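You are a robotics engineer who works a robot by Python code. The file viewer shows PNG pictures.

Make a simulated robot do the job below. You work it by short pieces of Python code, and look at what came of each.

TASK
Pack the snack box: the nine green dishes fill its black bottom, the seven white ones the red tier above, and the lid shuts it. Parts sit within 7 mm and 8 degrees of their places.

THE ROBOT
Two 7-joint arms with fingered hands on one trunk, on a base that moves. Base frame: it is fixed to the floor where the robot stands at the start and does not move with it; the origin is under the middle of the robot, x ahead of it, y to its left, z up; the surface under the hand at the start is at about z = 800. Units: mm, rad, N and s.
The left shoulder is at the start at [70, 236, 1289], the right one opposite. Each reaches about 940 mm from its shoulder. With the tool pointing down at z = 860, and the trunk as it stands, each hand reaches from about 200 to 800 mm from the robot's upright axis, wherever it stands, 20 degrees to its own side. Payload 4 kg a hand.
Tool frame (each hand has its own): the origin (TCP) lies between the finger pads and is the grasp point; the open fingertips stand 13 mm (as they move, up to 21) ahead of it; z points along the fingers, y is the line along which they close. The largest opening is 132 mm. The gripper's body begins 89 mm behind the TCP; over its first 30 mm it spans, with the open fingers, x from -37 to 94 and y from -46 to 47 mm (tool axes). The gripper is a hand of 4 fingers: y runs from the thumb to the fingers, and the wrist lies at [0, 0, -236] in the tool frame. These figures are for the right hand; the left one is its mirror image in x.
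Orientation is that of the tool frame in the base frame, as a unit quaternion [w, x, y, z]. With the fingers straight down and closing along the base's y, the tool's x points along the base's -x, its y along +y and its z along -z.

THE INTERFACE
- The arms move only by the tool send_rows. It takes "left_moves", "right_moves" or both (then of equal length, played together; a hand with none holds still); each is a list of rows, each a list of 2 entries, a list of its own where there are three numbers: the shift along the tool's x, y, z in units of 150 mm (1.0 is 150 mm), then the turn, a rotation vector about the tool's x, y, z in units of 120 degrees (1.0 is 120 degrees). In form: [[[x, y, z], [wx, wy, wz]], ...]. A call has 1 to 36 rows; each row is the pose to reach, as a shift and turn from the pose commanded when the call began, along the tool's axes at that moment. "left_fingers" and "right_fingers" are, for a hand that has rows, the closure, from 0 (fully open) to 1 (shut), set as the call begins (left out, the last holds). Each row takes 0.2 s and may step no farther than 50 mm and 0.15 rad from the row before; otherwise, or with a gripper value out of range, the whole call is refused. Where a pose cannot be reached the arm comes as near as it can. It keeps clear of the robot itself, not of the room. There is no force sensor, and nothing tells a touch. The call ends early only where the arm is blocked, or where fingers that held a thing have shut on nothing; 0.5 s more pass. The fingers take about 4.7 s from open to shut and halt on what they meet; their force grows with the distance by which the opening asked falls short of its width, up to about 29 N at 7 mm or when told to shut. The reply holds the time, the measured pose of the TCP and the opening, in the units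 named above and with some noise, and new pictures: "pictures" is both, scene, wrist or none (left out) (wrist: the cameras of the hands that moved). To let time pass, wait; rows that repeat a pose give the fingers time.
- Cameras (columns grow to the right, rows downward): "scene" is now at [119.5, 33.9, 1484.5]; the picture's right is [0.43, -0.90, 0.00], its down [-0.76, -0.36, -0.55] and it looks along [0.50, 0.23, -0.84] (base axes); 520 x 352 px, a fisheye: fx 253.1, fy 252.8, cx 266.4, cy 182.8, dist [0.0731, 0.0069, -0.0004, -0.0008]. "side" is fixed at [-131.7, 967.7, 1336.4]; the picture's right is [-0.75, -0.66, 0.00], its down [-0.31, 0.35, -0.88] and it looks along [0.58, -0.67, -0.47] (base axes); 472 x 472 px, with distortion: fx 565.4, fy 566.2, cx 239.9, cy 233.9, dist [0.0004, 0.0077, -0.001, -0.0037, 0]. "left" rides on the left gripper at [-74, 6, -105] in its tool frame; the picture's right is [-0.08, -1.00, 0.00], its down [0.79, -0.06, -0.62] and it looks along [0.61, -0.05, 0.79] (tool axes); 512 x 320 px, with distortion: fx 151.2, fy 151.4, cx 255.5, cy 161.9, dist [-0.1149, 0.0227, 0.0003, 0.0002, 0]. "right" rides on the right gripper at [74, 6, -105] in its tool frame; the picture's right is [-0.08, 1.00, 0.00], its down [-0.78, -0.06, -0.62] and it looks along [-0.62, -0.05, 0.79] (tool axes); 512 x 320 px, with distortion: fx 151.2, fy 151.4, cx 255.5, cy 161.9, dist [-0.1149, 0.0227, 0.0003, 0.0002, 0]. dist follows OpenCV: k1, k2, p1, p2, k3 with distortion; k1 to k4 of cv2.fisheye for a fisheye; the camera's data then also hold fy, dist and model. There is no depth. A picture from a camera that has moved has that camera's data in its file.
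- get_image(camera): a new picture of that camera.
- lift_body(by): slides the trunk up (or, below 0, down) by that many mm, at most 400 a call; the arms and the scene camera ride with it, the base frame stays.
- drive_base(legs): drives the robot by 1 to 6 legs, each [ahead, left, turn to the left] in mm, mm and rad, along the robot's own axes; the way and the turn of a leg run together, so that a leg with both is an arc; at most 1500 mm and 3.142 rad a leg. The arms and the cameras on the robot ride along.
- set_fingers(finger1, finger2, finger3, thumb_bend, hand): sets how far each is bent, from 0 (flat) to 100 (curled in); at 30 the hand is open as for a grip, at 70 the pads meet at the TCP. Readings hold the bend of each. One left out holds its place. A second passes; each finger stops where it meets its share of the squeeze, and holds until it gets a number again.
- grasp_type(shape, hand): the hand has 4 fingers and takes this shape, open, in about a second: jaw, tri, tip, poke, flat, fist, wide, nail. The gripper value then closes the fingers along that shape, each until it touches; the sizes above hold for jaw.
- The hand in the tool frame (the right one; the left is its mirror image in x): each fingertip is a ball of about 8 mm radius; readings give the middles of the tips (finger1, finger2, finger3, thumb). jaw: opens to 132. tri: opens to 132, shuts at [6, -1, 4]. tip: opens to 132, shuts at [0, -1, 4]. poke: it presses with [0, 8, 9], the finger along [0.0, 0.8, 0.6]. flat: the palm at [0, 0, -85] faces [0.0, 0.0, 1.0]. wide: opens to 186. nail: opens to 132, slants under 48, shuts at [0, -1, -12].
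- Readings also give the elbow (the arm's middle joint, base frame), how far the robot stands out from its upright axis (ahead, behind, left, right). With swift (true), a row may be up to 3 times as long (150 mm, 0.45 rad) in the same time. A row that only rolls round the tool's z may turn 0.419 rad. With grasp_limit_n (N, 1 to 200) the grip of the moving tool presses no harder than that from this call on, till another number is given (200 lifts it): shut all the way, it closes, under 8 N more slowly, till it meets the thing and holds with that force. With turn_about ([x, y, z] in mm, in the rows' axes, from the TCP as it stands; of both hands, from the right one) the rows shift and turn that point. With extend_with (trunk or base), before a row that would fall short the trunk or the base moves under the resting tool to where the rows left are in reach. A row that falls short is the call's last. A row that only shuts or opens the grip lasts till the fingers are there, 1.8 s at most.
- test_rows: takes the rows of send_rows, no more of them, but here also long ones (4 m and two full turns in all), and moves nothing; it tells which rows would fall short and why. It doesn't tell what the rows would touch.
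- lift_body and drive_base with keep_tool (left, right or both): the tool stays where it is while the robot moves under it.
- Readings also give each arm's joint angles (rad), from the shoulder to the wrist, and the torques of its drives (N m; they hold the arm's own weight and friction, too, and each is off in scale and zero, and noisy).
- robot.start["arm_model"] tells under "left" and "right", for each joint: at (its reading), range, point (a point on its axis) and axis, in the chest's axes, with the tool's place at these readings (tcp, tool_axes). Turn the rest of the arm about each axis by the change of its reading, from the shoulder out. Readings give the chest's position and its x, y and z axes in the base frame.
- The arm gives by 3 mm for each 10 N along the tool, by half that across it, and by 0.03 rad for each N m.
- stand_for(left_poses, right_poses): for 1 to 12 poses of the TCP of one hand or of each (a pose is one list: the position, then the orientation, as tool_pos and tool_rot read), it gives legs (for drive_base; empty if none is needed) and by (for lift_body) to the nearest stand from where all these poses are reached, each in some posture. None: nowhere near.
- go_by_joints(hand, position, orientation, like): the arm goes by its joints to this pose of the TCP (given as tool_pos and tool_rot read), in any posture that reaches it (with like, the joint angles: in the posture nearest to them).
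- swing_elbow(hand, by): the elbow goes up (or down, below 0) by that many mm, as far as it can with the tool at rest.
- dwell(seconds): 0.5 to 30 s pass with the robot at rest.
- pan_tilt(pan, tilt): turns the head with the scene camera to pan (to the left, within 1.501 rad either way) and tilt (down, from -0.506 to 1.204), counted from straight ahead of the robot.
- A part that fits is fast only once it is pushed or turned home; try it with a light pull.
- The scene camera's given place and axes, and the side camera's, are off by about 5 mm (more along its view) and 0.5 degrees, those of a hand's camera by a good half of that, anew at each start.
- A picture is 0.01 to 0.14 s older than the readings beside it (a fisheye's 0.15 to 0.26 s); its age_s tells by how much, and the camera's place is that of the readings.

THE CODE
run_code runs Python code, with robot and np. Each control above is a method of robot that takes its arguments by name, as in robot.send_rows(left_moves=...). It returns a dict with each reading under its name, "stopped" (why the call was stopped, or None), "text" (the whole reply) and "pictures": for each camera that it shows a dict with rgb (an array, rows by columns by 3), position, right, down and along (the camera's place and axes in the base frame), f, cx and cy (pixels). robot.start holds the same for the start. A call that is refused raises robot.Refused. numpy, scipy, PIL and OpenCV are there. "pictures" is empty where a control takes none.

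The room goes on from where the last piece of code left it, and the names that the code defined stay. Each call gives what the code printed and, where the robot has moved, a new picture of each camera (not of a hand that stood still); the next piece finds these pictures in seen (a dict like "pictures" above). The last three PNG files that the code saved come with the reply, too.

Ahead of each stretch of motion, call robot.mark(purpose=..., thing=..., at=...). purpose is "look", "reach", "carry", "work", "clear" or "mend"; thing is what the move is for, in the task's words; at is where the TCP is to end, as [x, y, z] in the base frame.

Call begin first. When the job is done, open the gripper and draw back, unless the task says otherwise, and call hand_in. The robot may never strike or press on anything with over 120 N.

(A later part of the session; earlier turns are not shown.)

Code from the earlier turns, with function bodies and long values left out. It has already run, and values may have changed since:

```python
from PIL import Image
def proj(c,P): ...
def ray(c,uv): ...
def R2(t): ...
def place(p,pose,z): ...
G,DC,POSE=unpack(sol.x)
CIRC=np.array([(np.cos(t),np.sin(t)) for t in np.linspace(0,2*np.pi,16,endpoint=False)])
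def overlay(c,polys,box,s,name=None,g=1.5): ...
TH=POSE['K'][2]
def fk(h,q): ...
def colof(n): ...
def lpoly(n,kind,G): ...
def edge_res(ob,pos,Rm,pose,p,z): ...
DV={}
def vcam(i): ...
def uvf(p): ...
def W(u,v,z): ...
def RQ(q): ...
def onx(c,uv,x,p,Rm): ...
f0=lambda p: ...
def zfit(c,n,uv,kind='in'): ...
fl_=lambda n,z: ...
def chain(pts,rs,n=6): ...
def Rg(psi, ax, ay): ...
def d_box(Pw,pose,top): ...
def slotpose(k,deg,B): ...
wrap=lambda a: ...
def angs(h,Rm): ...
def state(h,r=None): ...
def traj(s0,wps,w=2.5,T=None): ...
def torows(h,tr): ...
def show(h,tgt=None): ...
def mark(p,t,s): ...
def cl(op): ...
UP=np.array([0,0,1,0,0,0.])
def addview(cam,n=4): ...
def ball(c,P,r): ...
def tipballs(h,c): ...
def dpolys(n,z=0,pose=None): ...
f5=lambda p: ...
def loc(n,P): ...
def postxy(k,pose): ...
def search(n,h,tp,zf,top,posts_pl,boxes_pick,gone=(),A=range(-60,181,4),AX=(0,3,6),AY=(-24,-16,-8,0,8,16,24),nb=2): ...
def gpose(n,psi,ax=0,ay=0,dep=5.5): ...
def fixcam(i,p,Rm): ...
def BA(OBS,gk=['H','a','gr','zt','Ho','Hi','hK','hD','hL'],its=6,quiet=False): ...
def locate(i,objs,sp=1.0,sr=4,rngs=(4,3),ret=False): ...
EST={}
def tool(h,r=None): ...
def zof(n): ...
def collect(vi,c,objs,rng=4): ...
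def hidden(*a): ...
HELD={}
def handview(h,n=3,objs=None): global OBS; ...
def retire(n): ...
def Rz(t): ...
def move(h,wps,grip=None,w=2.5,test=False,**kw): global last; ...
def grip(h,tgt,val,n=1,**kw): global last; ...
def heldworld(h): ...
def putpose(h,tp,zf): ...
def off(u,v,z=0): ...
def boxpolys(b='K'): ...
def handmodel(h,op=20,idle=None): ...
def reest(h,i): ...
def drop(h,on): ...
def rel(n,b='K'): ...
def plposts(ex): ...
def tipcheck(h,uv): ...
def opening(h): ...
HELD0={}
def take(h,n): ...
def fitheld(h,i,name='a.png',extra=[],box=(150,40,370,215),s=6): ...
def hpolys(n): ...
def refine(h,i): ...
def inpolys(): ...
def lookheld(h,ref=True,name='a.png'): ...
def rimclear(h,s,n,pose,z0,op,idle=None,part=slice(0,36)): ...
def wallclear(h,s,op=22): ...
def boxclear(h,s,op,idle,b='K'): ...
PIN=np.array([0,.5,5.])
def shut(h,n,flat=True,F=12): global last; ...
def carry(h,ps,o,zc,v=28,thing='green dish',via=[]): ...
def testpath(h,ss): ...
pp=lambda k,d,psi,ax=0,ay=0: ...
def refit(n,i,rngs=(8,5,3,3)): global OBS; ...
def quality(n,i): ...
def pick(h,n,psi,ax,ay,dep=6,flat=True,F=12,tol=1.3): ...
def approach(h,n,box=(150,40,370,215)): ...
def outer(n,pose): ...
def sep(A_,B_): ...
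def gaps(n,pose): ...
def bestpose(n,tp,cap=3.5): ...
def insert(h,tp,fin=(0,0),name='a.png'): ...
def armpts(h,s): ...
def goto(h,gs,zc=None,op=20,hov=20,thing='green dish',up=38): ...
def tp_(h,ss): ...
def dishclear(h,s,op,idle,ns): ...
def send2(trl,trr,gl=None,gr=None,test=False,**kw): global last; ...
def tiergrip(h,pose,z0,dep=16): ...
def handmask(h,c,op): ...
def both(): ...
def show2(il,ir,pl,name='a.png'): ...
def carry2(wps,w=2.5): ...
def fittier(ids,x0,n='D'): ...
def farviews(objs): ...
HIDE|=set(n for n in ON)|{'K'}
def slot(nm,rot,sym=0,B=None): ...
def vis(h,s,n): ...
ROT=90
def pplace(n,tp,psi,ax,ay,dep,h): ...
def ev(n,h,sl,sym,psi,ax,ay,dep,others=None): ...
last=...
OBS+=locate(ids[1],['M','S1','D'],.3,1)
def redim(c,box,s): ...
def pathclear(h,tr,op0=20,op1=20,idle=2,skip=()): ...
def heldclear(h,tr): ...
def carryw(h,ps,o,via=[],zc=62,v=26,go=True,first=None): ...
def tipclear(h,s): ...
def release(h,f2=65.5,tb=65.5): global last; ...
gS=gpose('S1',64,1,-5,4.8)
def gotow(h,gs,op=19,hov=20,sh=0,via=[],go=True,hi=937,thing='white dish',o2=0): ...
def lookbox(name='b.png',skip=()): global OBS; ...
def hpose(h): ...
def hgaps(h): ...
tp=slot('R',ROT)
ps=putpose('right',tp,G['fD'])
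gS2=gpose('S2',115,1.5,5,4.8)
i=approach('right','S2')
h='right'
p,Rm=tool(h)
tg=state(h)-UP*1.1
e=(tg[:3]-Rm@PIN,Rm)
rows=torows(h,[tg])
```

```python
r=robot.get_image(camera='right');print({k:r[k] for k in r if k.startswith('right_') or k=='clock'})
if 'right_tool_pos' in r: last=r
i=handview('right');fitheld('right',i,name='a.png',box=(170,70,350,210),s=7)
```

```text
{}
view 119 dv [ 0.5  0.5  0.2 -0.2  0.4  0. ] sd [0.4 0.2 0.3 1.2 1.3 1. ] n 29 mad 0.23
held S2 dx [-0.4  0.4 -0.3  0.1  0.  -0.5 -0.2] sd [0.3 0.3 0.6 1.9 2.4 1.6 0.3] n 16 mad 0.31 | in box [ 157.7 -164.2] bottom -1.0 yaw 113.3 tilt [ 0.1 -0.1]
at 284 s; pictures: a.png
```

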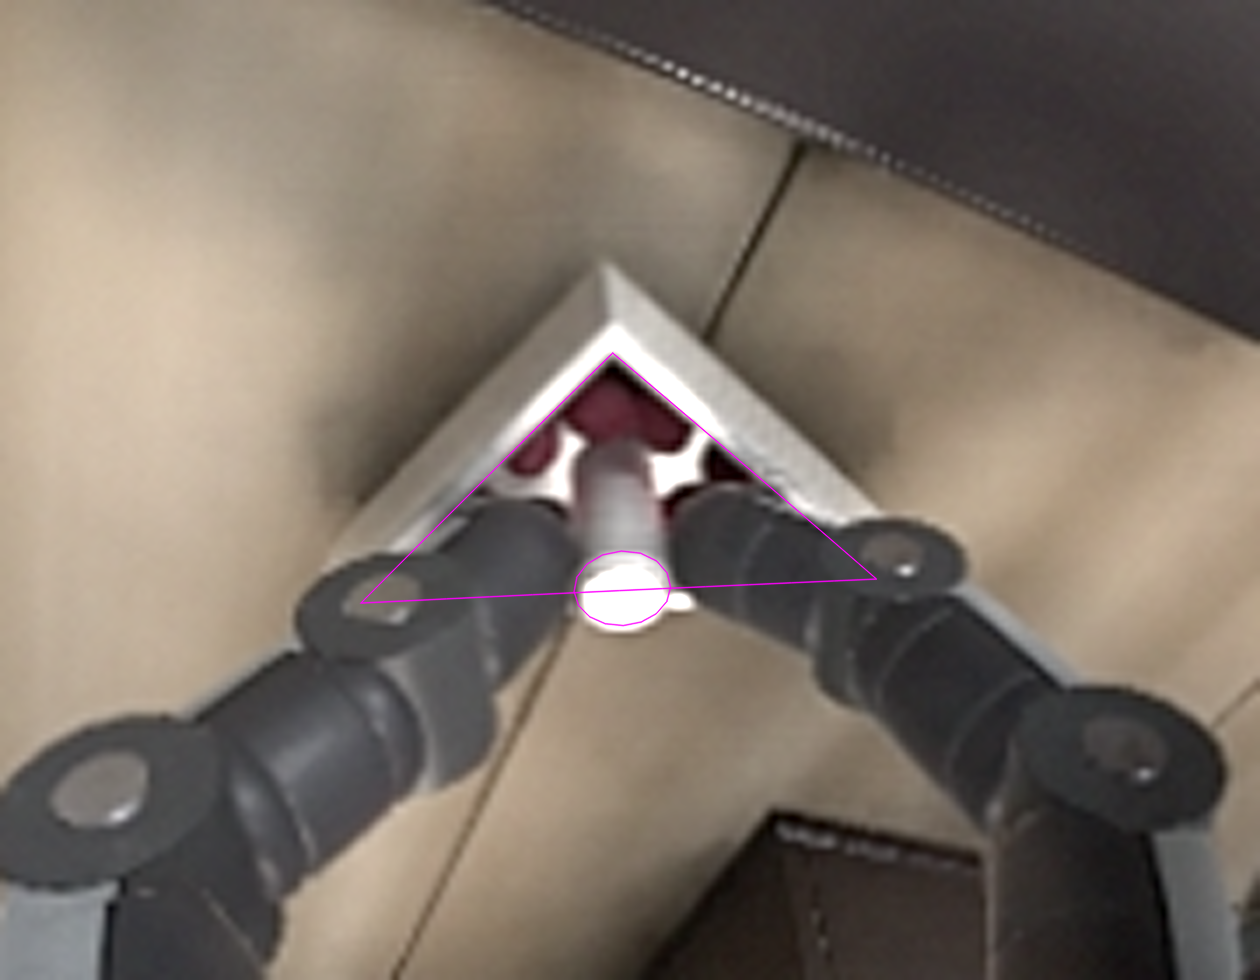

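```python
h='right';n,t,Rl=HELD[h];HELD[h]=HELD0[h]=(n,t+[.3,0,-.9],Rl)
tp=slot('Sk',ROT);ps=putpose('right',tp,G['fD']);print(ps,boxclear(h,ps+off(10,-6,30),10,26,'D'),boxclear(h,ps+off(6,-3,15),10,26,'D'))
carryw('right',ps,off(10,-6,30),zc=62);print(opening(h),last['right_bend']);i=lookheld('right');b=bestpose('S2',tp)
```

```text
[357.53014999 351.66884257 888.43677521  91.9761091    1.6278466
   4.67459938] [19.7 17.4 15.8] [11.2  8.7 10.4]
held-box [73, 73, 73, 73, 73, 73, 72, 65, 53, 35, 20, 19, 19, 19, 19, 25, 36, 50, 37, 25, 15, 8, 7, 7, 7] 
held-dish [89, 88, 85, 83, 83, 83, 82, 79, 69, 56, 43, 40, 40, 29, 27, 28, 40, 33, 37, 39, 33, 25, 16, 10, 8]
hand-box 17.4
right uv [-33.2  68.8] z 919.5 ang [92.1  1.8  4.5] err [-0.1  2.   1.1  0.1  0.1 -0.1] w 8.8 stop None
   tips [[23.4, 83.8, 0.6], [-0.4, 12.1, 5.1], [-23.4, 84.1, 1.6], [0.0, -12.7, 2.1]] q [1.712, 0.321, -1.908, 2.241, -1.175, -0.07, 0.274] chest z 1288.7
8.799999999999997 [21.0, 68.0, 20.0, 67.0]
view 120 dv [-0.8 -1.4  0.   0.7 -0.5 -1.3] sd [0.2 0.2 0.2 1.3 1.2 1.2] n 101 mad 0.46
zt 801.8 floor 57.3 {'M': ('[60.5 59.4]', '-0.0'), 'B1': ('[-59.6   1.2]', '-179.8'), 'B2': ('[  0.6 -59.8]', '-90.3'), 'R': ('[ 69.4 -23.2]', '90.0')}
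held S2 dx [ 0.4 -1.4  0.   0.6 -0.6 -1.6  0. ] sd [0.3 0.3 0.6 1.7 2.1 1.5 0.2] n 22 mad 0.24 | in box [-32.2  69.8] bottom 87.1 yaw 91.6 tilt [-0.5 -0.7]
best shift [ 3.7 -2. ] 0.0 {'-u': 6.5, '+v': 3.1, 'M': 2.4, 'B1': 2.4}
at 289 s; pictures: scene, right, side, a.png
```

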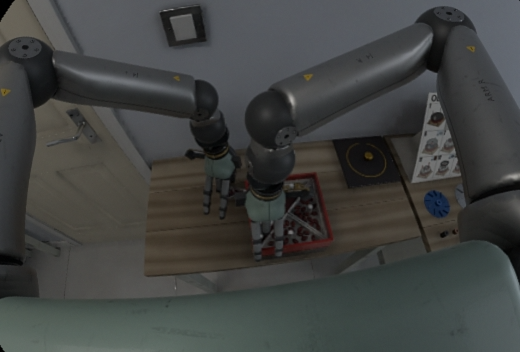

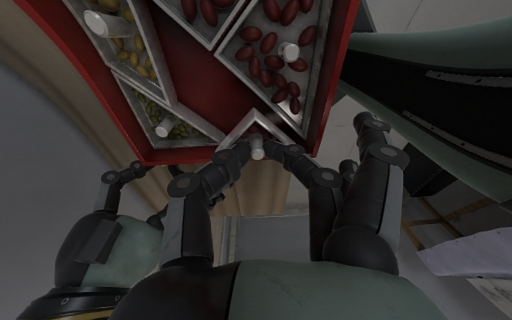

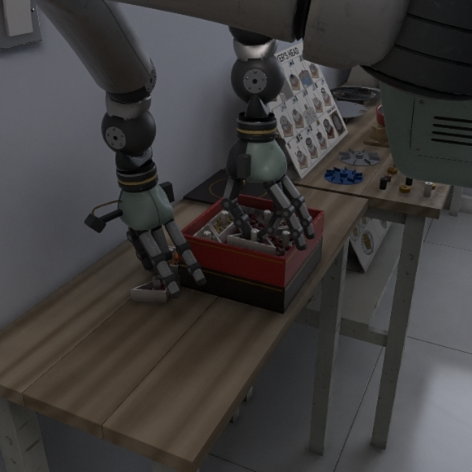

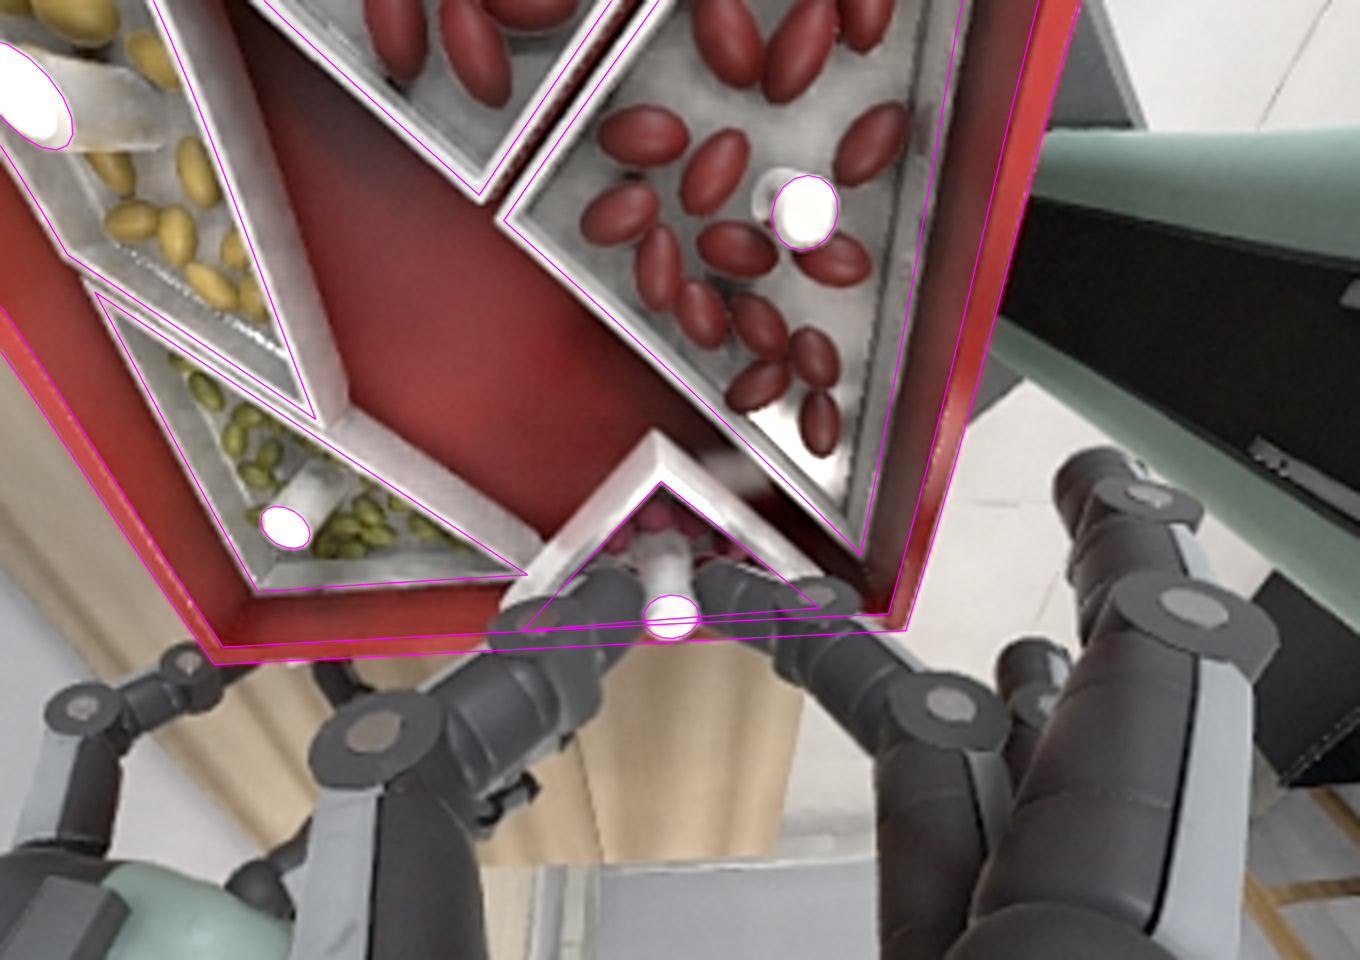

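```python
tp=slot('Sk',ROT);ps=putpose('right',tp,G['fD'])
wps=[(ps+off(5.5,-3.9,27.5),3),(ps+off(4.7,-3.2,24),2),(ps+off(3,-1.7,10),6),(ps+off(.3,.2,2),4),(ps+off(0,.4,-.6),2.5)]
tr=traj(state('right'),wps,2);heldclear('right',tr);print(boxclear('right',tr[-1],9,24,'D'),boxclear('right',tr[-1],17,2,'D'))
move('right',wps,w=2);i=lookheld('right',False);hgaps('right')
```

```text
held-box [5, 5, 5, 5, 4, 4, 3, 3, 2, 1, 1, 1, 1] 
held-dish [8, 8, 7, 5, 4, 2, 4, 2, 4, 5, 2, 1, 1]
[ 5.8  5.4 13.1] [ 2.4  5.3 25.3]
right uv [-45.6  74.4] z 888.2 ang [90.4  2.   4.7] err [-0.4  0.8  0.4 -0.1  0.2  0.2] w 8.8 stop None
   tips [[23.4, 83.8, 0.6], [-0.4, 12.1, 5.1], [-23.4, 84.1, 1.6], [0.0, -12.7, 2.1]] q [1.642, 0.283, -1.944, 2.22, -1.157, -0.154, 0.309] chest z 1288.7
view 121 dv [-0.5 -0.4  0.  -0.7 -1.4 -0.9] sd [0.2 0.2 0.2 1.2 1.2 1.1] n 91 mad 0.51
held S2 dx [ 0.4 -1.5 -0.   0.5 -0.7 -1.5  0.1] sd [0.3 0.3 0.6 1.7 2.1 1.5 0.2] n 22 mad 0.27 | in box [-44.7  75.6] bottom 57.7 yaw 89.8 tilt [-0.3 -0.9]
{'-u': 3.0, '+v': 0.3, 'M': 4.5, 'B1': 1.6}
at 292 s; pictures: scene, right, side, a.png
```

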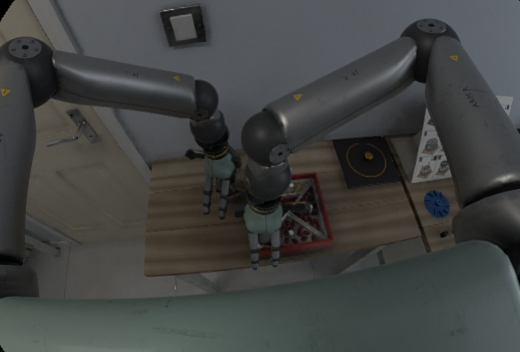

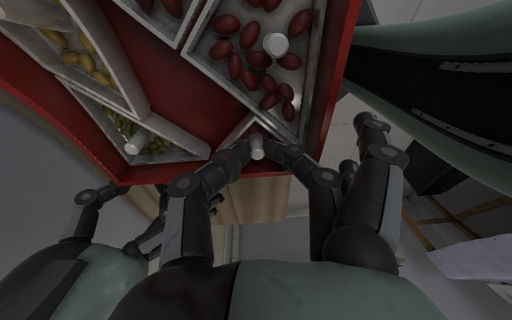

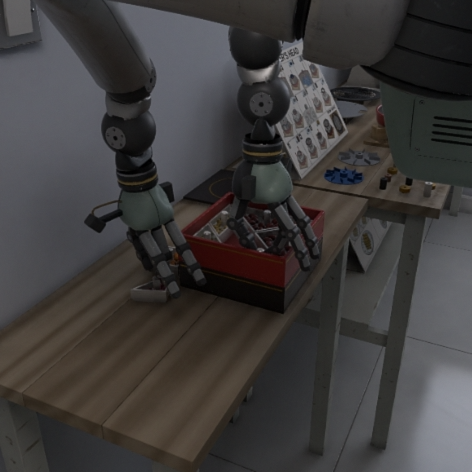

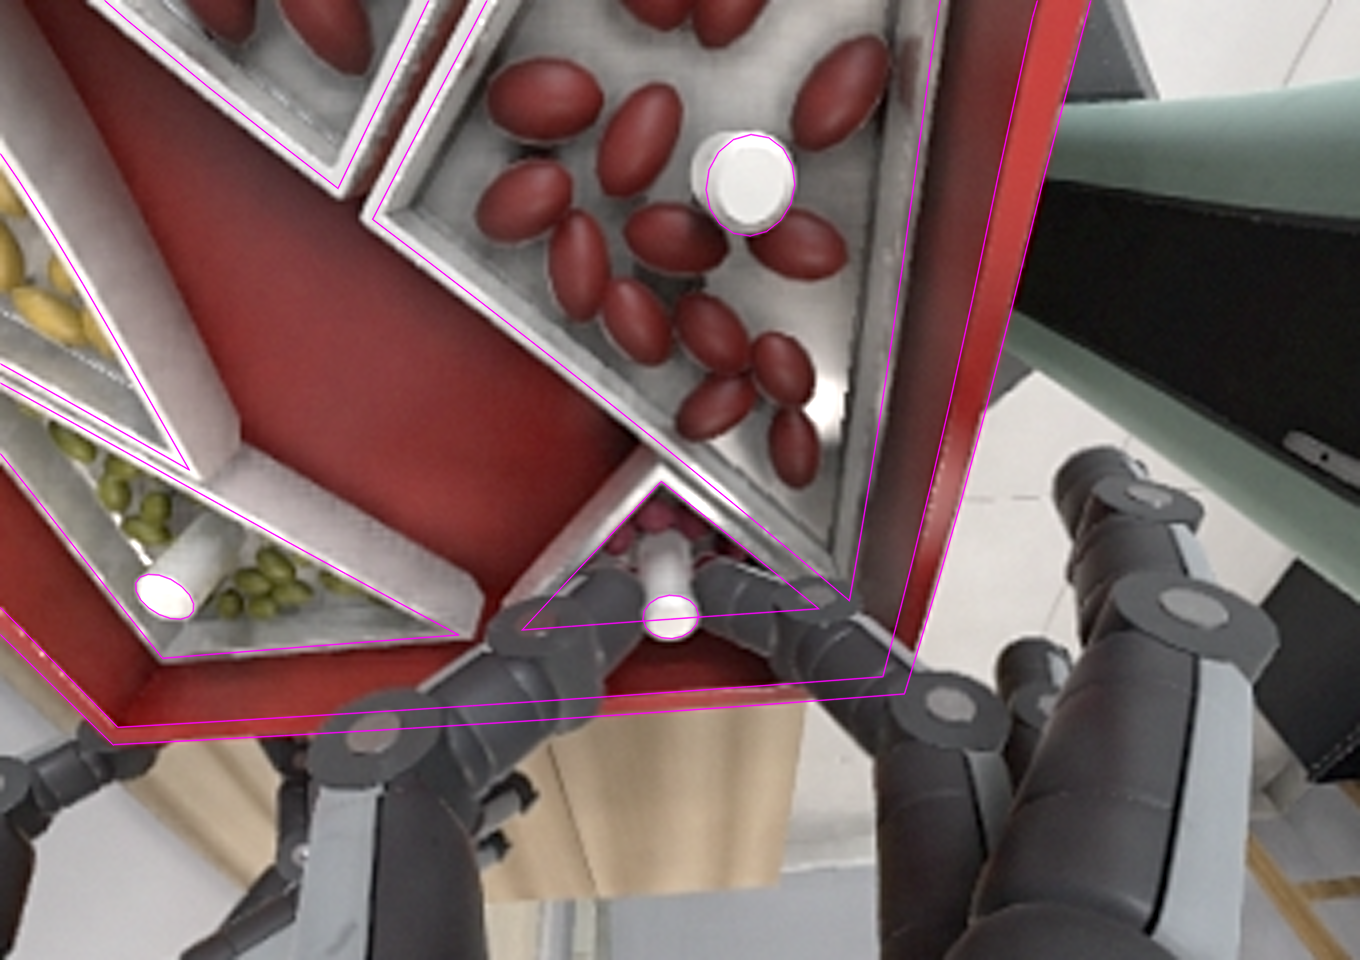

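```python
release('right')
ims=[]
for i in(92,99,100,101,113,114,104):
    c=vcam(i);u=proj(c,np.r_[POSE['L'][:2],G['zt']+22]).round().astype(int).ravel();r_=20
    pl=[place(CIRC*13.5,POSE['L'],G['zt']+28),place(CIRC*8,POSE['L'],G['zt']+9)]
    ims.append(np.vstack([overlay(c,q,(u[0]-r_,u[1]-r_,u[0]+r_,u[1]+r_),9,g=2.2) for q in([],pl)]))
Image.fromarray(np.hstack([ims[k] for k in(0,2,5,6)])).save('a.png')
```

```text
right uv [-45.6  74.1] z 887.7 ang [90.4  1.9  4.8] err None w 17.9 stop None
   tips [[23.4, 83.8, 0.6], [-0.5, 14.6, 5.2], [-23.4, 84.1, 1.6], [0.5, -18.2, 3.0]] q [1.641, 0.284, -1.946, 2.22, -1.155, -0.155, 0.307] chest z 1288.7
[21.0, 66.0, 20.0, 64.0] 16.799999999999997
at 294 s; pictures: scene, right, side, a.png
```

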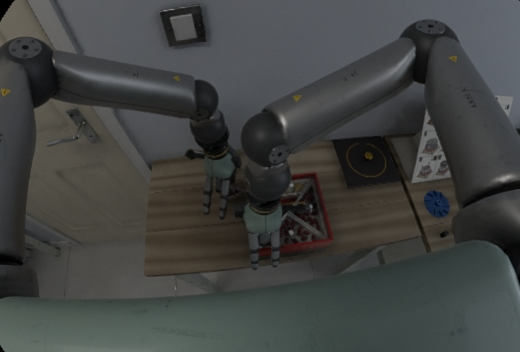

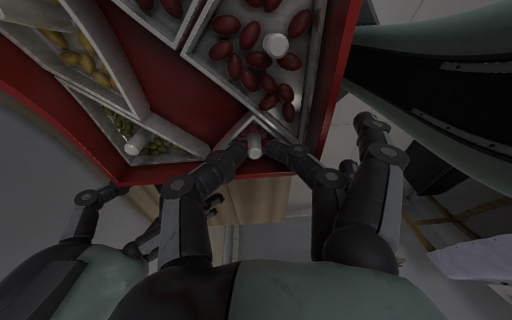

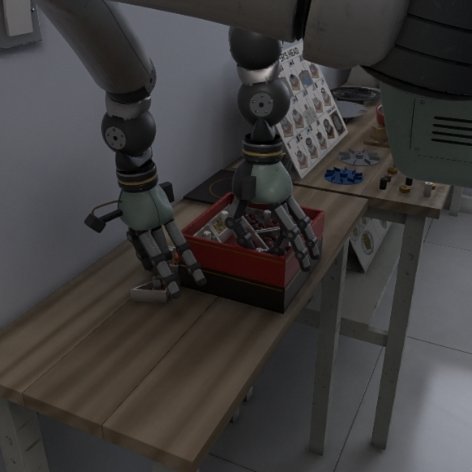

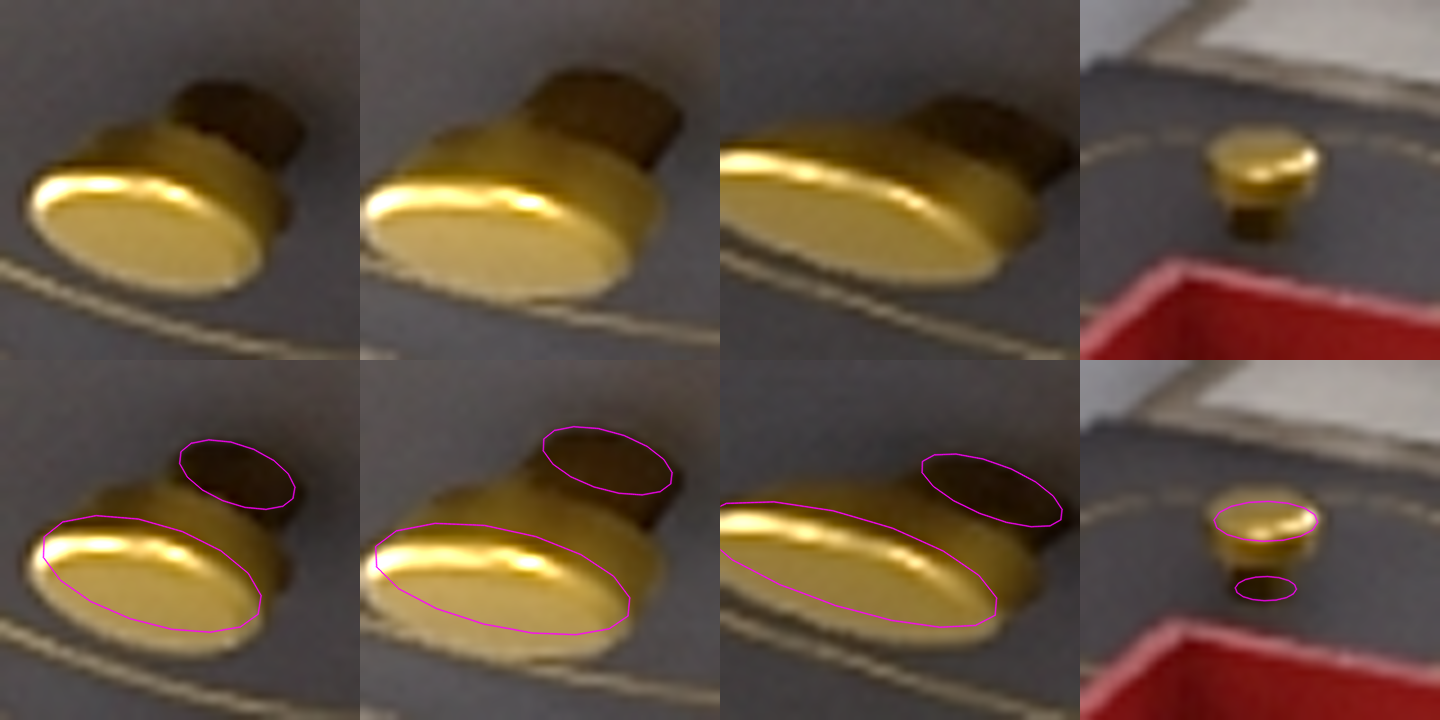

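```python
def tri2(cs,uvs):
    A=np.zeros((3,3));b=np.zeros(3)
    for c,u in zip(cs,uvs):
        d=np.ravel(ray(c,np.array(u,float)));d=d/np.linalg.norm(d);M_=np.eye(3)-np.outer(d,d);A+=M_;b+=M_@c['position']
    p=np.linalg.solve(A,b);return np.r_[uvf(p),p[2]].round()
print(tri2([vcam(97),vcam(98)],[(427,98),(248,65)]),tri2([vcam(97),vcam(98)],[(412,182),(301,178)]))
gL=np.r_[POSE['L'][:2],G['zt']+25.3,35,3,0]
q,e,pts=armpts('right',gL);print(np.round(q,2),e,pts.round())
print(last['right_shape']);gotow('right',gL,op=36,hov=22,go=False,hi=940)
```

```text
[ 199. -428. 1067.] [  69. -455.  802.]
[ 1.52  0.92 -1.98  1.35 -1.13  0.12 -0.15] 2.924208221235738e-13 [[-298.  -66. 1289.]
 [-298. -139. 1289.]
 [-234. -221. 1286.]
 [ -64. -397. 1265.]
 [ 180. -319. 1146.]
 [ 182. -324. 1068.]
 [ 180. -322. 1013.]]
tip
right 27 box [3.5, 5.3, 5.4, 9.7, 22.8, 39.7, 49.0, 44.9, 43.9, 45.5, 30.1, 26.3, 30.6, 44.7, 44.3, 48.0, 58.8, 74.2, 93.0, 113.3, 124.7, 125.6, 123.3, 122.8, 122.8, 122.8, 122.8] 
  dish [1.8, 2.3, 5.0, 13.1, 25.4, 36.2, 49.3, 47.7, 48.9, 39.7, 38.8, 49.1, 53.0, 53.5, 64.0, 69.9, 79.6, 93.2, 99.0, 99.0, 99.0, 99.0, 99.0, 99.0, 99.0, 99.0, 99.0] wall 48
27 every row is in reach
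right fingertips at the last pose, as now bent (base frame): [[592.0, 73.0, 858.0], [660.0, 47.0, 850.0], [621.0, 108.0, 857.0], [685.0, 26.0, 850.0]]
at 294 s; pictures: scene, side
```

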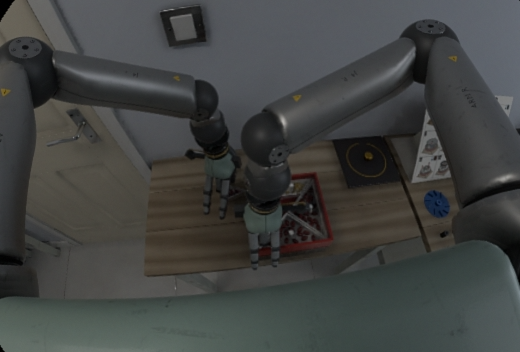

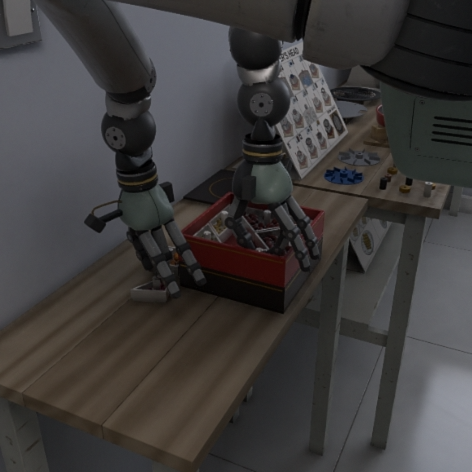

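```python
h='right';gL=np.r_[POSE['L'][:2],G['zt']+25.3,30,0,0];s0=state(h);d=gL-s0
w1=s0+d*.04;w1[2]=940;w2=gL-d*.12;w2[2]=930
move(h,[(s0+UP*14,7),(s0+UP*32,14),(w1,20)],w=2)
mark('reach','lid',gL);wps=[(w2,34),(gL+UP*26,18)];pathclear(h,traj(state(h),wps),36,36,22)
move(h,wps,grip=cl(38));lookbox(skip=('S1','L'))
```

```text
right uv [-36.8  58.3] z 937.9 ang [87.6  1.7  4.8] err [-0.6 -0.1 -2.1 -0.4 -0.1  0.3] w 17.9 stop None
   tips [[22.3, 101.1, -12.5], [0.1, 17.1, 5.2], [-23.3, 101.9, -11.9], [-0.3, -18.2, 3.7]] q [1.749, 0.363, -1.874, 2.302, -1.192, -0.038, 0.377] chest z 1289.2
right 19 box [37.2, 33.6, 31.6, 33.6, 37.1, 23.4, 24.2, 31.1, 28.7, 36.3, 54.4, 74.3, 90.2, 100.0, 109.4, 119.5, 129.1, 135.2, 137.4] 
  dish [40.0, 45.4, 41.0, 40.5, 35.6, 35.1, 38.8, 40.4, 50.0, 57.5, 72.7, 91.1, 99.0, 99.0, 99.0, 99.0, 99.0, 99.0, 99.0] wall 58
right uv [ 175.1 -313.3] z 856.4 ang [30.5 -0.1 -0. ] err [ 1.   0.5  3.3  0.5 -0.1 -0. ] w 38.3 stop None
   tips [[22.3, 101.1, -12.5], [0.1, 26.8, 4.6], [-23.3, 101.9, -11.9], [-0.1, -29.2, 3.7]] q [1.669, 0.935, -2.101, 1.473, -1.124, 0.096, 0.012] chest z 1289.0
view 122 dv [ 0.3 -0.  -1.2  0.7  0.5  1.4] sd [0.8 0.9 0.8 1.3 1.3 1.4] n 176 mad 0.68
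view 123 dv [-0.   0.1 -0.1 -0.2 -0.1  0.5] sd [0.3 0.3 0.3 0.3 0.3 0.8] n 141 mad 0.29
{'M': ('[60.5 59.5]', '0.1'), 'B1': ('[-59.6   1.2]', '-179.7'), 'B2': ('[  0.6 -59.8]', '-90.3'), 'R': ('[ 69.4 -23.2]', '90.1'), 'S2': ('[-40.1  70.8]', '85.1')} [-0.3 -1.8] -0.48 floor 57.3
at 301 s; pictures: scene, right, side, b.png
```

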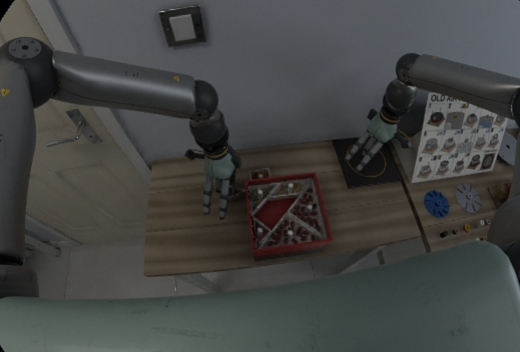

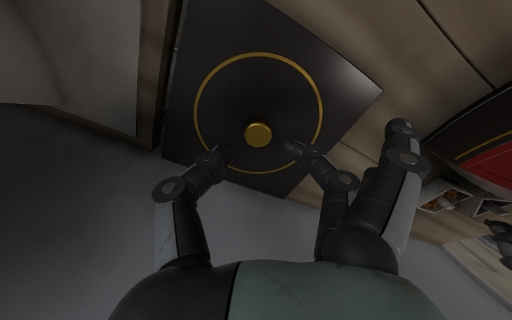

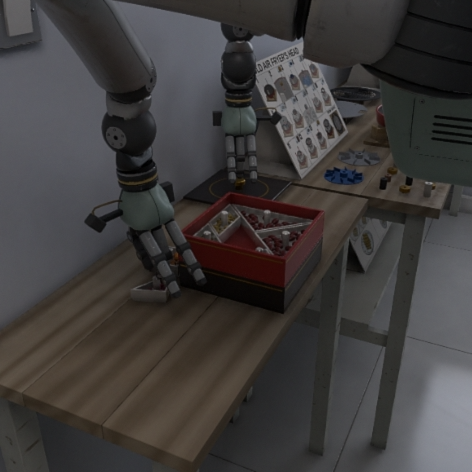

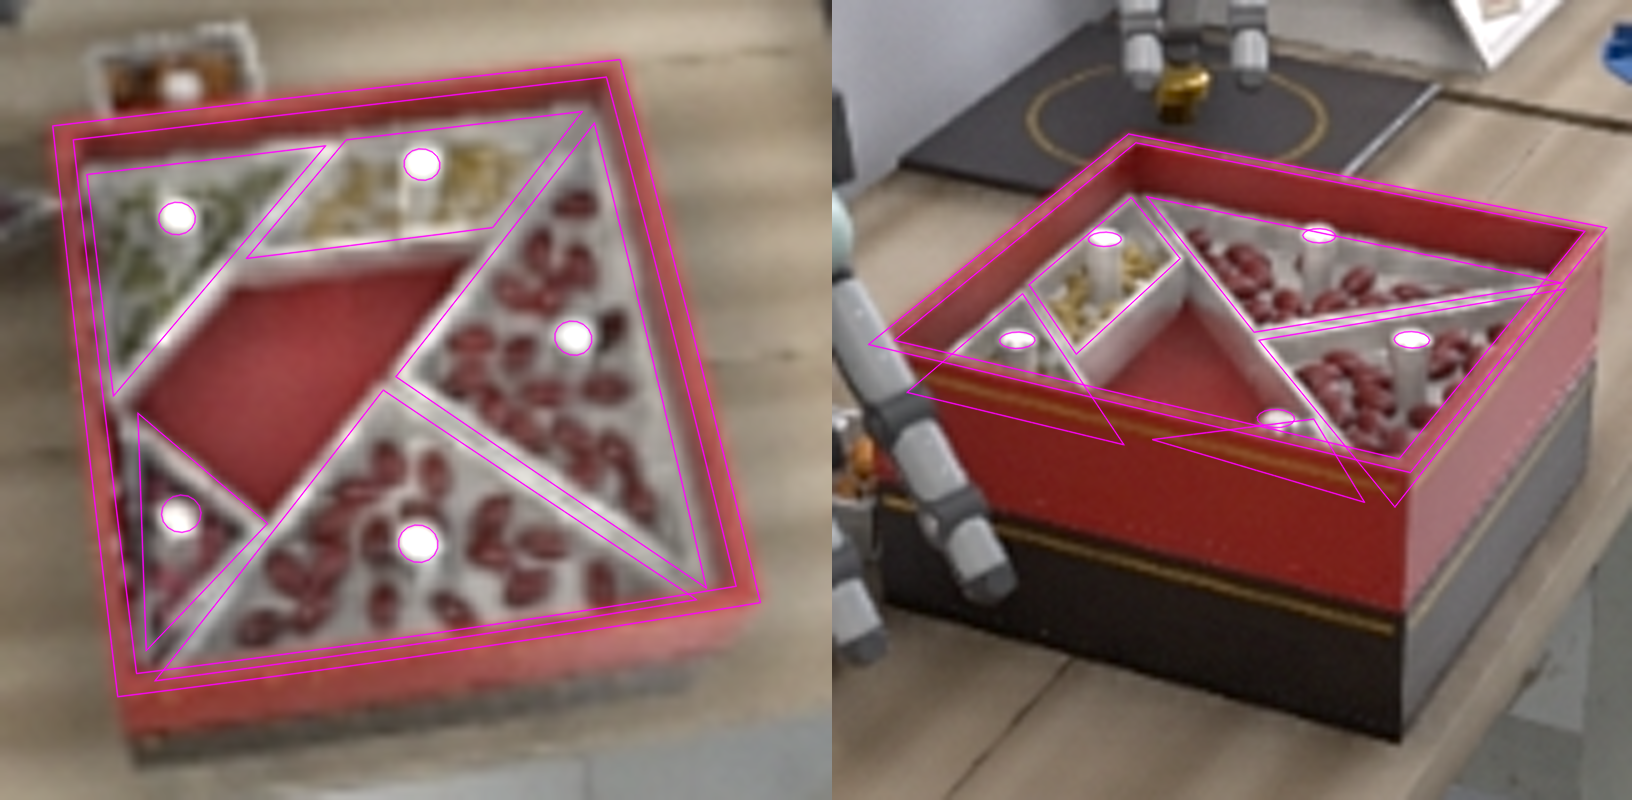

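```python
j=addview('scene',10);locate(j,['D','M','B1','B2','R'],1.2,2);k=addview('side',8);DV[k]=DV[123].copy()
tp=slot('Sk',ROT);pl=dpolys('S2',G['fD'],tp)
A=[overlay(vcam(j),q,(240,205,285,258),13,g=2.2) for q in([],pl)]
Bq=[overlay(vcam(k),q,(228,230,293,275),9,g=2.2) for q in([],pl)]
Image.fromarray(np.vstack([np.hstack(A),np.hstack(Bq)])).save('a.png')
il=addview('left',4);Image.fromarray(overlay(vcam(il),[],(190,200,330,270),8,g=2.2)).save('b.png')
```

```text
view 124 dv [ 0.2  0.2 -1.1  1.2  0.9  2.2] sd [0.9 0.9 0.8 1.3 1.3 1.4] n 156 mad 0.63
at 301 s; pictures: a.png, b.png
```

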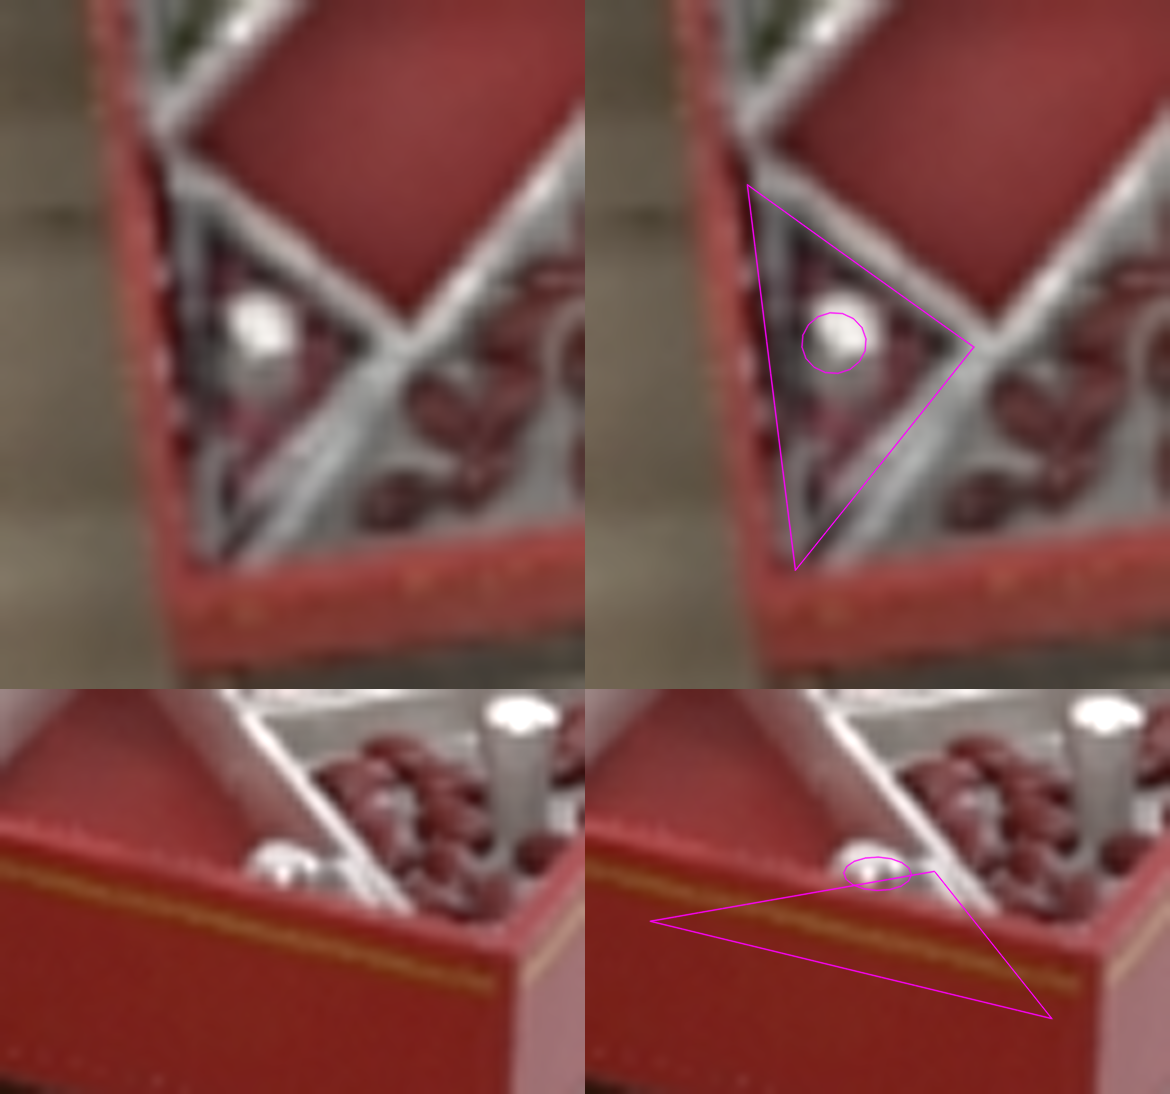

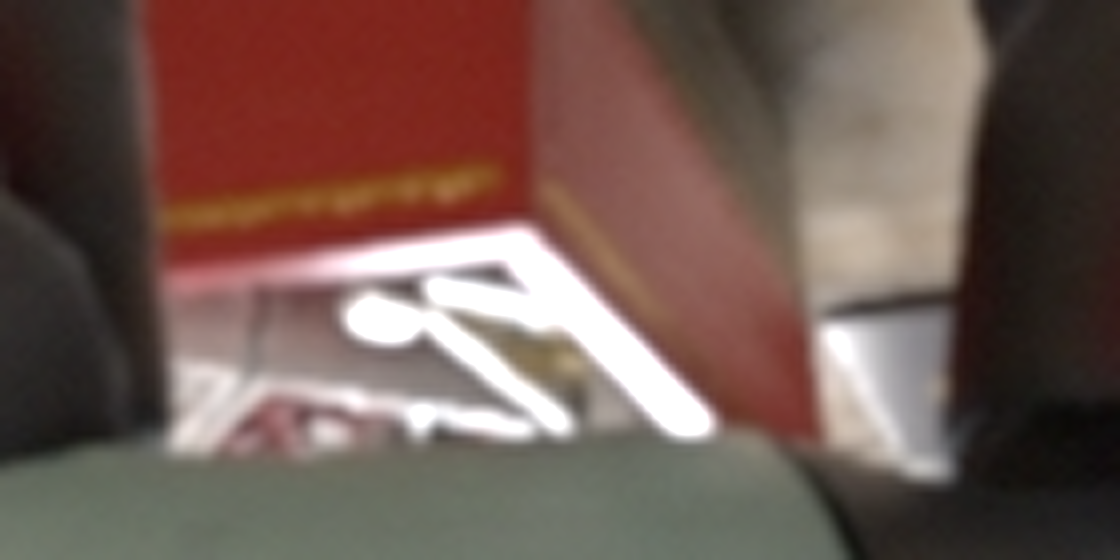

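```python
OBS=[o for o in OBS if not(o['n']=='S2' and 'key' not in o)];POSE['S2']=slot('Sk',ROT)+np.r_[R2(TH)@[3,-2.7],np.radians(-3)];HIDE.add('S2')
i=approach('left','S1');print(last['left_fingertips'],opening('left'))
for ax in(0,1):
  for dep in(4.5,5,5.5):
    s=gpose('S1',64,ax,-5,dep);print(ax,dep,[round(rimclear('left',s,'S1',POSE['S1'],G['zt'],op,None,p),1) for op in(9,13,17) for p in(slice(0,18),slice(18,36))])
```

```text
view 127 dv [ 0.9  0.3  0.4  0.3  1.  -0. ] sd [0.3 0.3 0.3 1.3 1.4 1.1] n 42 mad 0.39
post top in tool [-0.5  0.8 20.6] yaw -25.6 zt 801.7 [-2.8  1.2  0.7 -5.2 -0.5  2.6]
quality (13, 13)
[[-23.3, 101.8, -11.8], [0.7, 16.7, 5.2], [23.5, 103.5, -11.6], [0.2, -17.9, 3.3]] 18.599999999999994
0 4.5 [np.float64(4.6), np.float64(0.9), np.float64(3.6), np.float64(1.3), np.float64(2.8), np.float64(2.0)]
0 5 [np.float64(4.3), np.float64(0.4), np.float64(3.3), np.float64(0.8), np.float64(2.4), np.float64(1.5)]
0 5.5 [np.float64(3.9), np.float64(-0.1), np.float64(2.9), np.float64(0.3), np.float64(2.0), np.float64(1.1)]
1 4.5 [np.float64(4.8), np.float64(0.7), np.float64(3.8), np.float64(1.0), np.float64(3.0), np.float64(1.7)]
1 5 [np.float64(4.4), np.float64(0.2), np.float64(3.4), np.float64(0.5), np.float64(2.6), np.float64(1.3)]
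1 5.5 [np.float64(4.1), np.float64(-0.3), np.float64(3.1), np.float64(0.1), np.float64(2.2), np.float64(0.8)]
at 301 s; pictures: a.png
```

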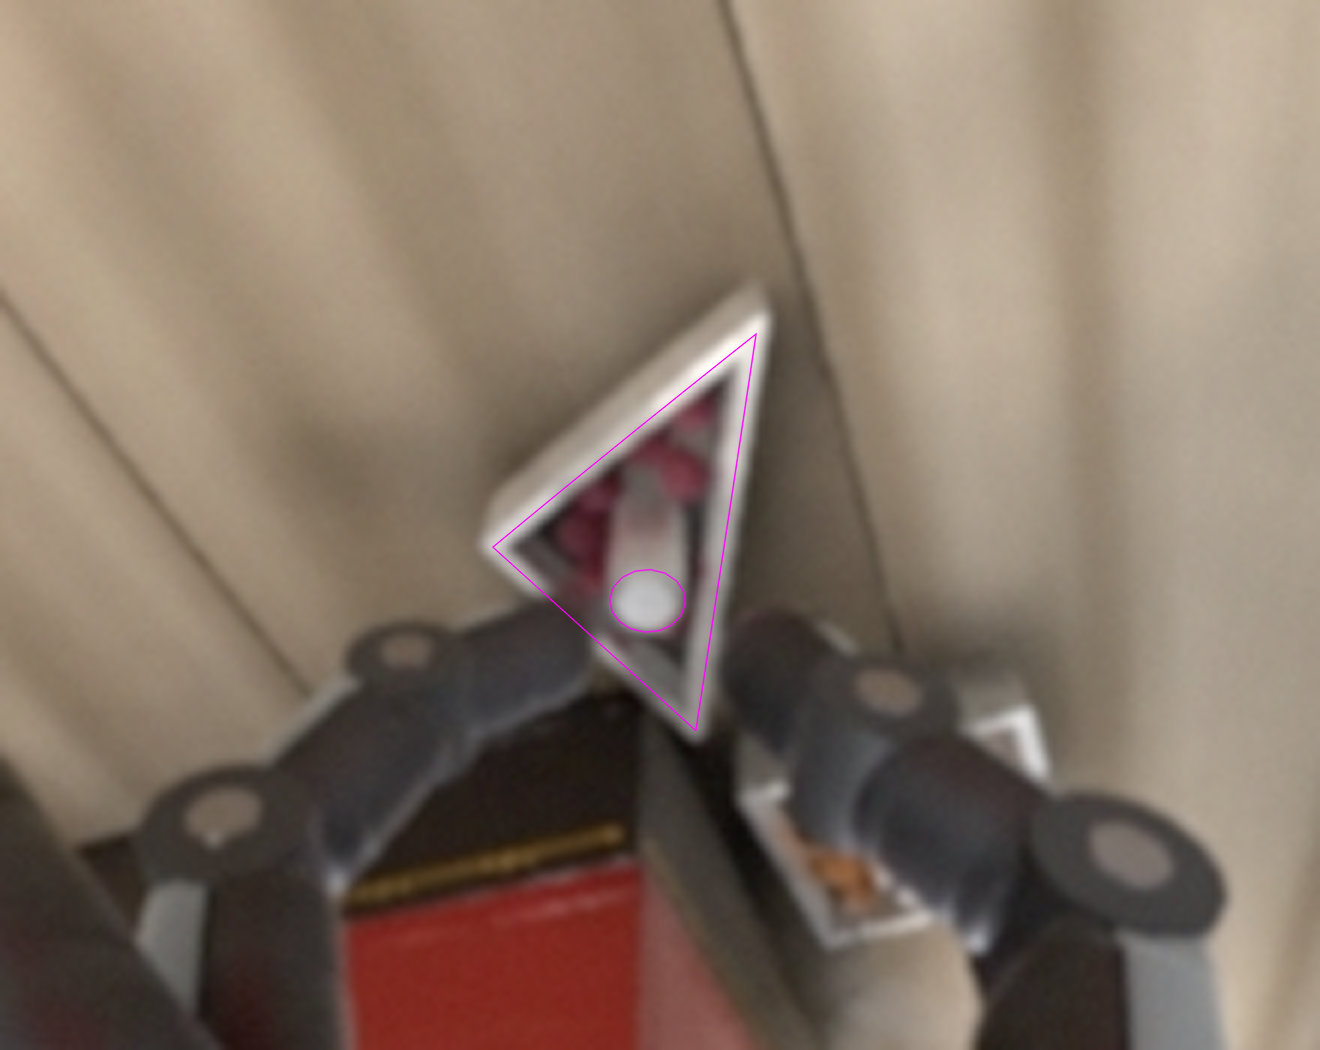

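```python
mark('reach','white dish',gS);pick('left','S1',64,-1,-5,dep=4.7,flat=True,F=10);print(last['left_bend'],last['left_fingertips'])
```

```text
left uv [113.8 137.7] z 832.6 ang [64.  -0.9 -4.8] err [-0.7  0.3  0.6 -0.   0.1  0.2] w 17.2 stop None
   tips [[-23.3, 101.8, -11.8], [0.7, 16.7, 5.2], [23.5, 103.5, -11.6], [0.2, -17.9, 3.3]] q [1.705, 0.211, -2.222, 1.693, -0.859, 0.087, -0.564] chest z 1288.6
view 128 dv [ 0.7 -0.4 -0.   0.1  0.7 -0.1] sd [0.2 0.3 0.5 1.4 1.4 1.4] n 19 mad 0.37
off in tool [-0.1 -0.3  0. ] (10, 10)
pinch point in tool [0.  0.9 6.3]
left uv [113.7 137.7] z 832.5 ang [64.  -0.9 -4.8] err None w 8.7 stop None
   tips [[-23.7, 92.7, -5.1], [-0.4, 11.0, 5.3], [22.3, 94.7, -5.5], [-0.3, -12.7, 3.2]] q [1.705, 0.211, -2.222, 1.693, -0.857, 0.087, -0.564] chest z 1288.6
[1.0, 68.0, 14.0, 67.0] [[-23.5, 102.3, -11.2], [-0.4, 11.0, 5.3], [23.3, 88.7, -0.6], [-0.3, -12.7, 3.2]]
at 304 s; pictures: scene, left, side, c.png
```

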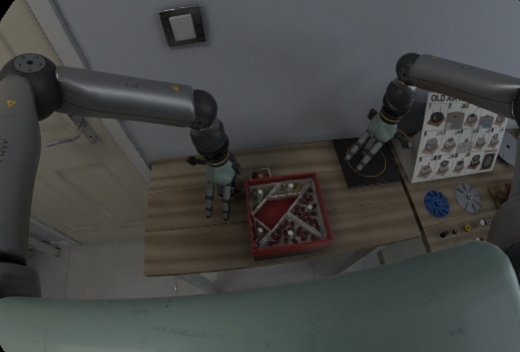

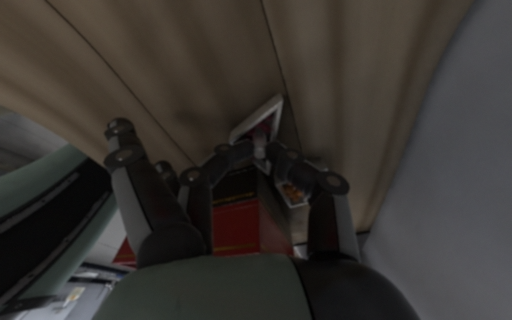

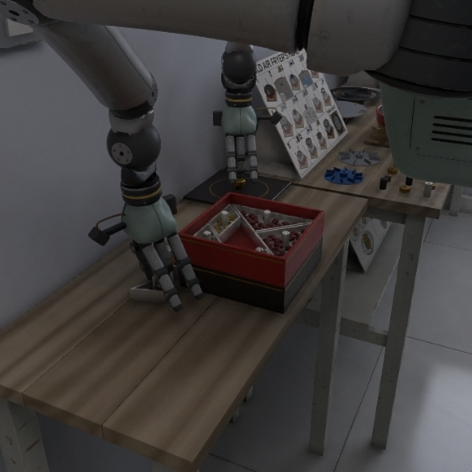

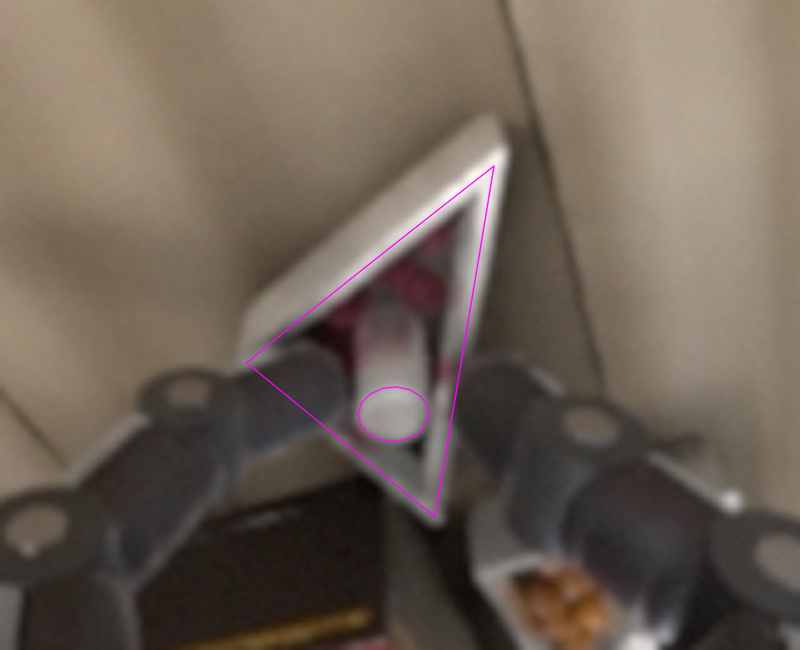

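```python
h='left';tp=slot('Sc',ROT);ps=putpose(h,tp,G['fD']);print(ps,boxclear(h,ps+off(-6,6,30),10,16,'D'),boxclear(h,ps,10,16,'D'),dishclear(h,ps,10,16,['B1','B2','M','S2']),dishclear(h,ps+off(-3,3,8),10,16,['B1','B2','M','S2']),dishclear(h,ps,10,16,['R']),dishclear(h,ps,17,16,['R']))
carryw(h,ps,off(-6,6,30),zc=62);print(opening(h),last['left_bend']);i=lookheld(h)
c=vcam(i);pl=dpolys('S2',G['fD']);u=proj(c,np.r_[POSE['S2'][:2],zof('S2')+22]).ravel().astype(int);bx=(u[0]-70,max(0,u[1]-60),u[0]+90,u[1]+60)
Image.fromarray(np.hstack([overlay(c,q,bx,5,g=2.2) for q in([],pl+boxpolys('D'))])).save('b.png')
```

```text
[448.70338585 299.62199162 889.25457751  89.0752348   -0.92059414
  -4.80088998] [71.8 43.8 27.1] [63.9 22.  25.3] 7.6 9.7 1.2 1.0
held-box [11, 11, 11, 11, 11, 11, 10, 8, 16, 19, 19, 19, 23, 35, 41, 42, 42, 42, 42] 
held-dish [19, 19, 20, 20, 21, 20, 22, 30, 36, 31, 27, 28, 27, 26, 26, 23, 16, 10, 8]
hand-box 24.2
left uv [23.3  5.6] z 920.2 ang [88.8 -1.  -5. ] err [-1.1  1.3  1.  -0.3 -0.1 -0.2] w 104.0 stop None
   tips [[-23.2, 102.8, -11.6], [-0.4, 11.0, 5.3], [22.6, 87.1, -0.4], [-0.3, -12.7, 3.2]] q [1.791, -0.038, -1.955, 1.843, -1.058, 0.065, 0.278] chest z 1288.0
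7.699999999999999 [1.0, 68.0, 15.0, 67.0]
view 129 dv [ 0.3 -0.6  0.8 -0.1  0.3  0.5] sd [0.2 0.2 0.1 1.1 1.  0.9] n 130 mad 0.54
zt 801.6 floor 57.3 {'M': ('[60.4 59.5]', '0.1'), 'B1': ('[-59.7   1.1]', '-179.7'), 'B2': ('[  0.5 -59.8]', '-90.3'), 'R': ('[ 69.3 -23.3]', '90.0'), 'S2': ('[-42.   72.3]', '87.0')}
held S1 dx [ 0.2 -0.7  0.4  1.  -1.   0.3  0.1] sd [0.3 0.2 0.6 1.6 1.1 0.6 0.2] n 30 mad 0.32 | in box [24.4  6.5] bottom 87.4 yaw -0.5 tilt [-1.1 -0.7]
at 308 s; pictures: scene, left, side, a.png, b.png
```

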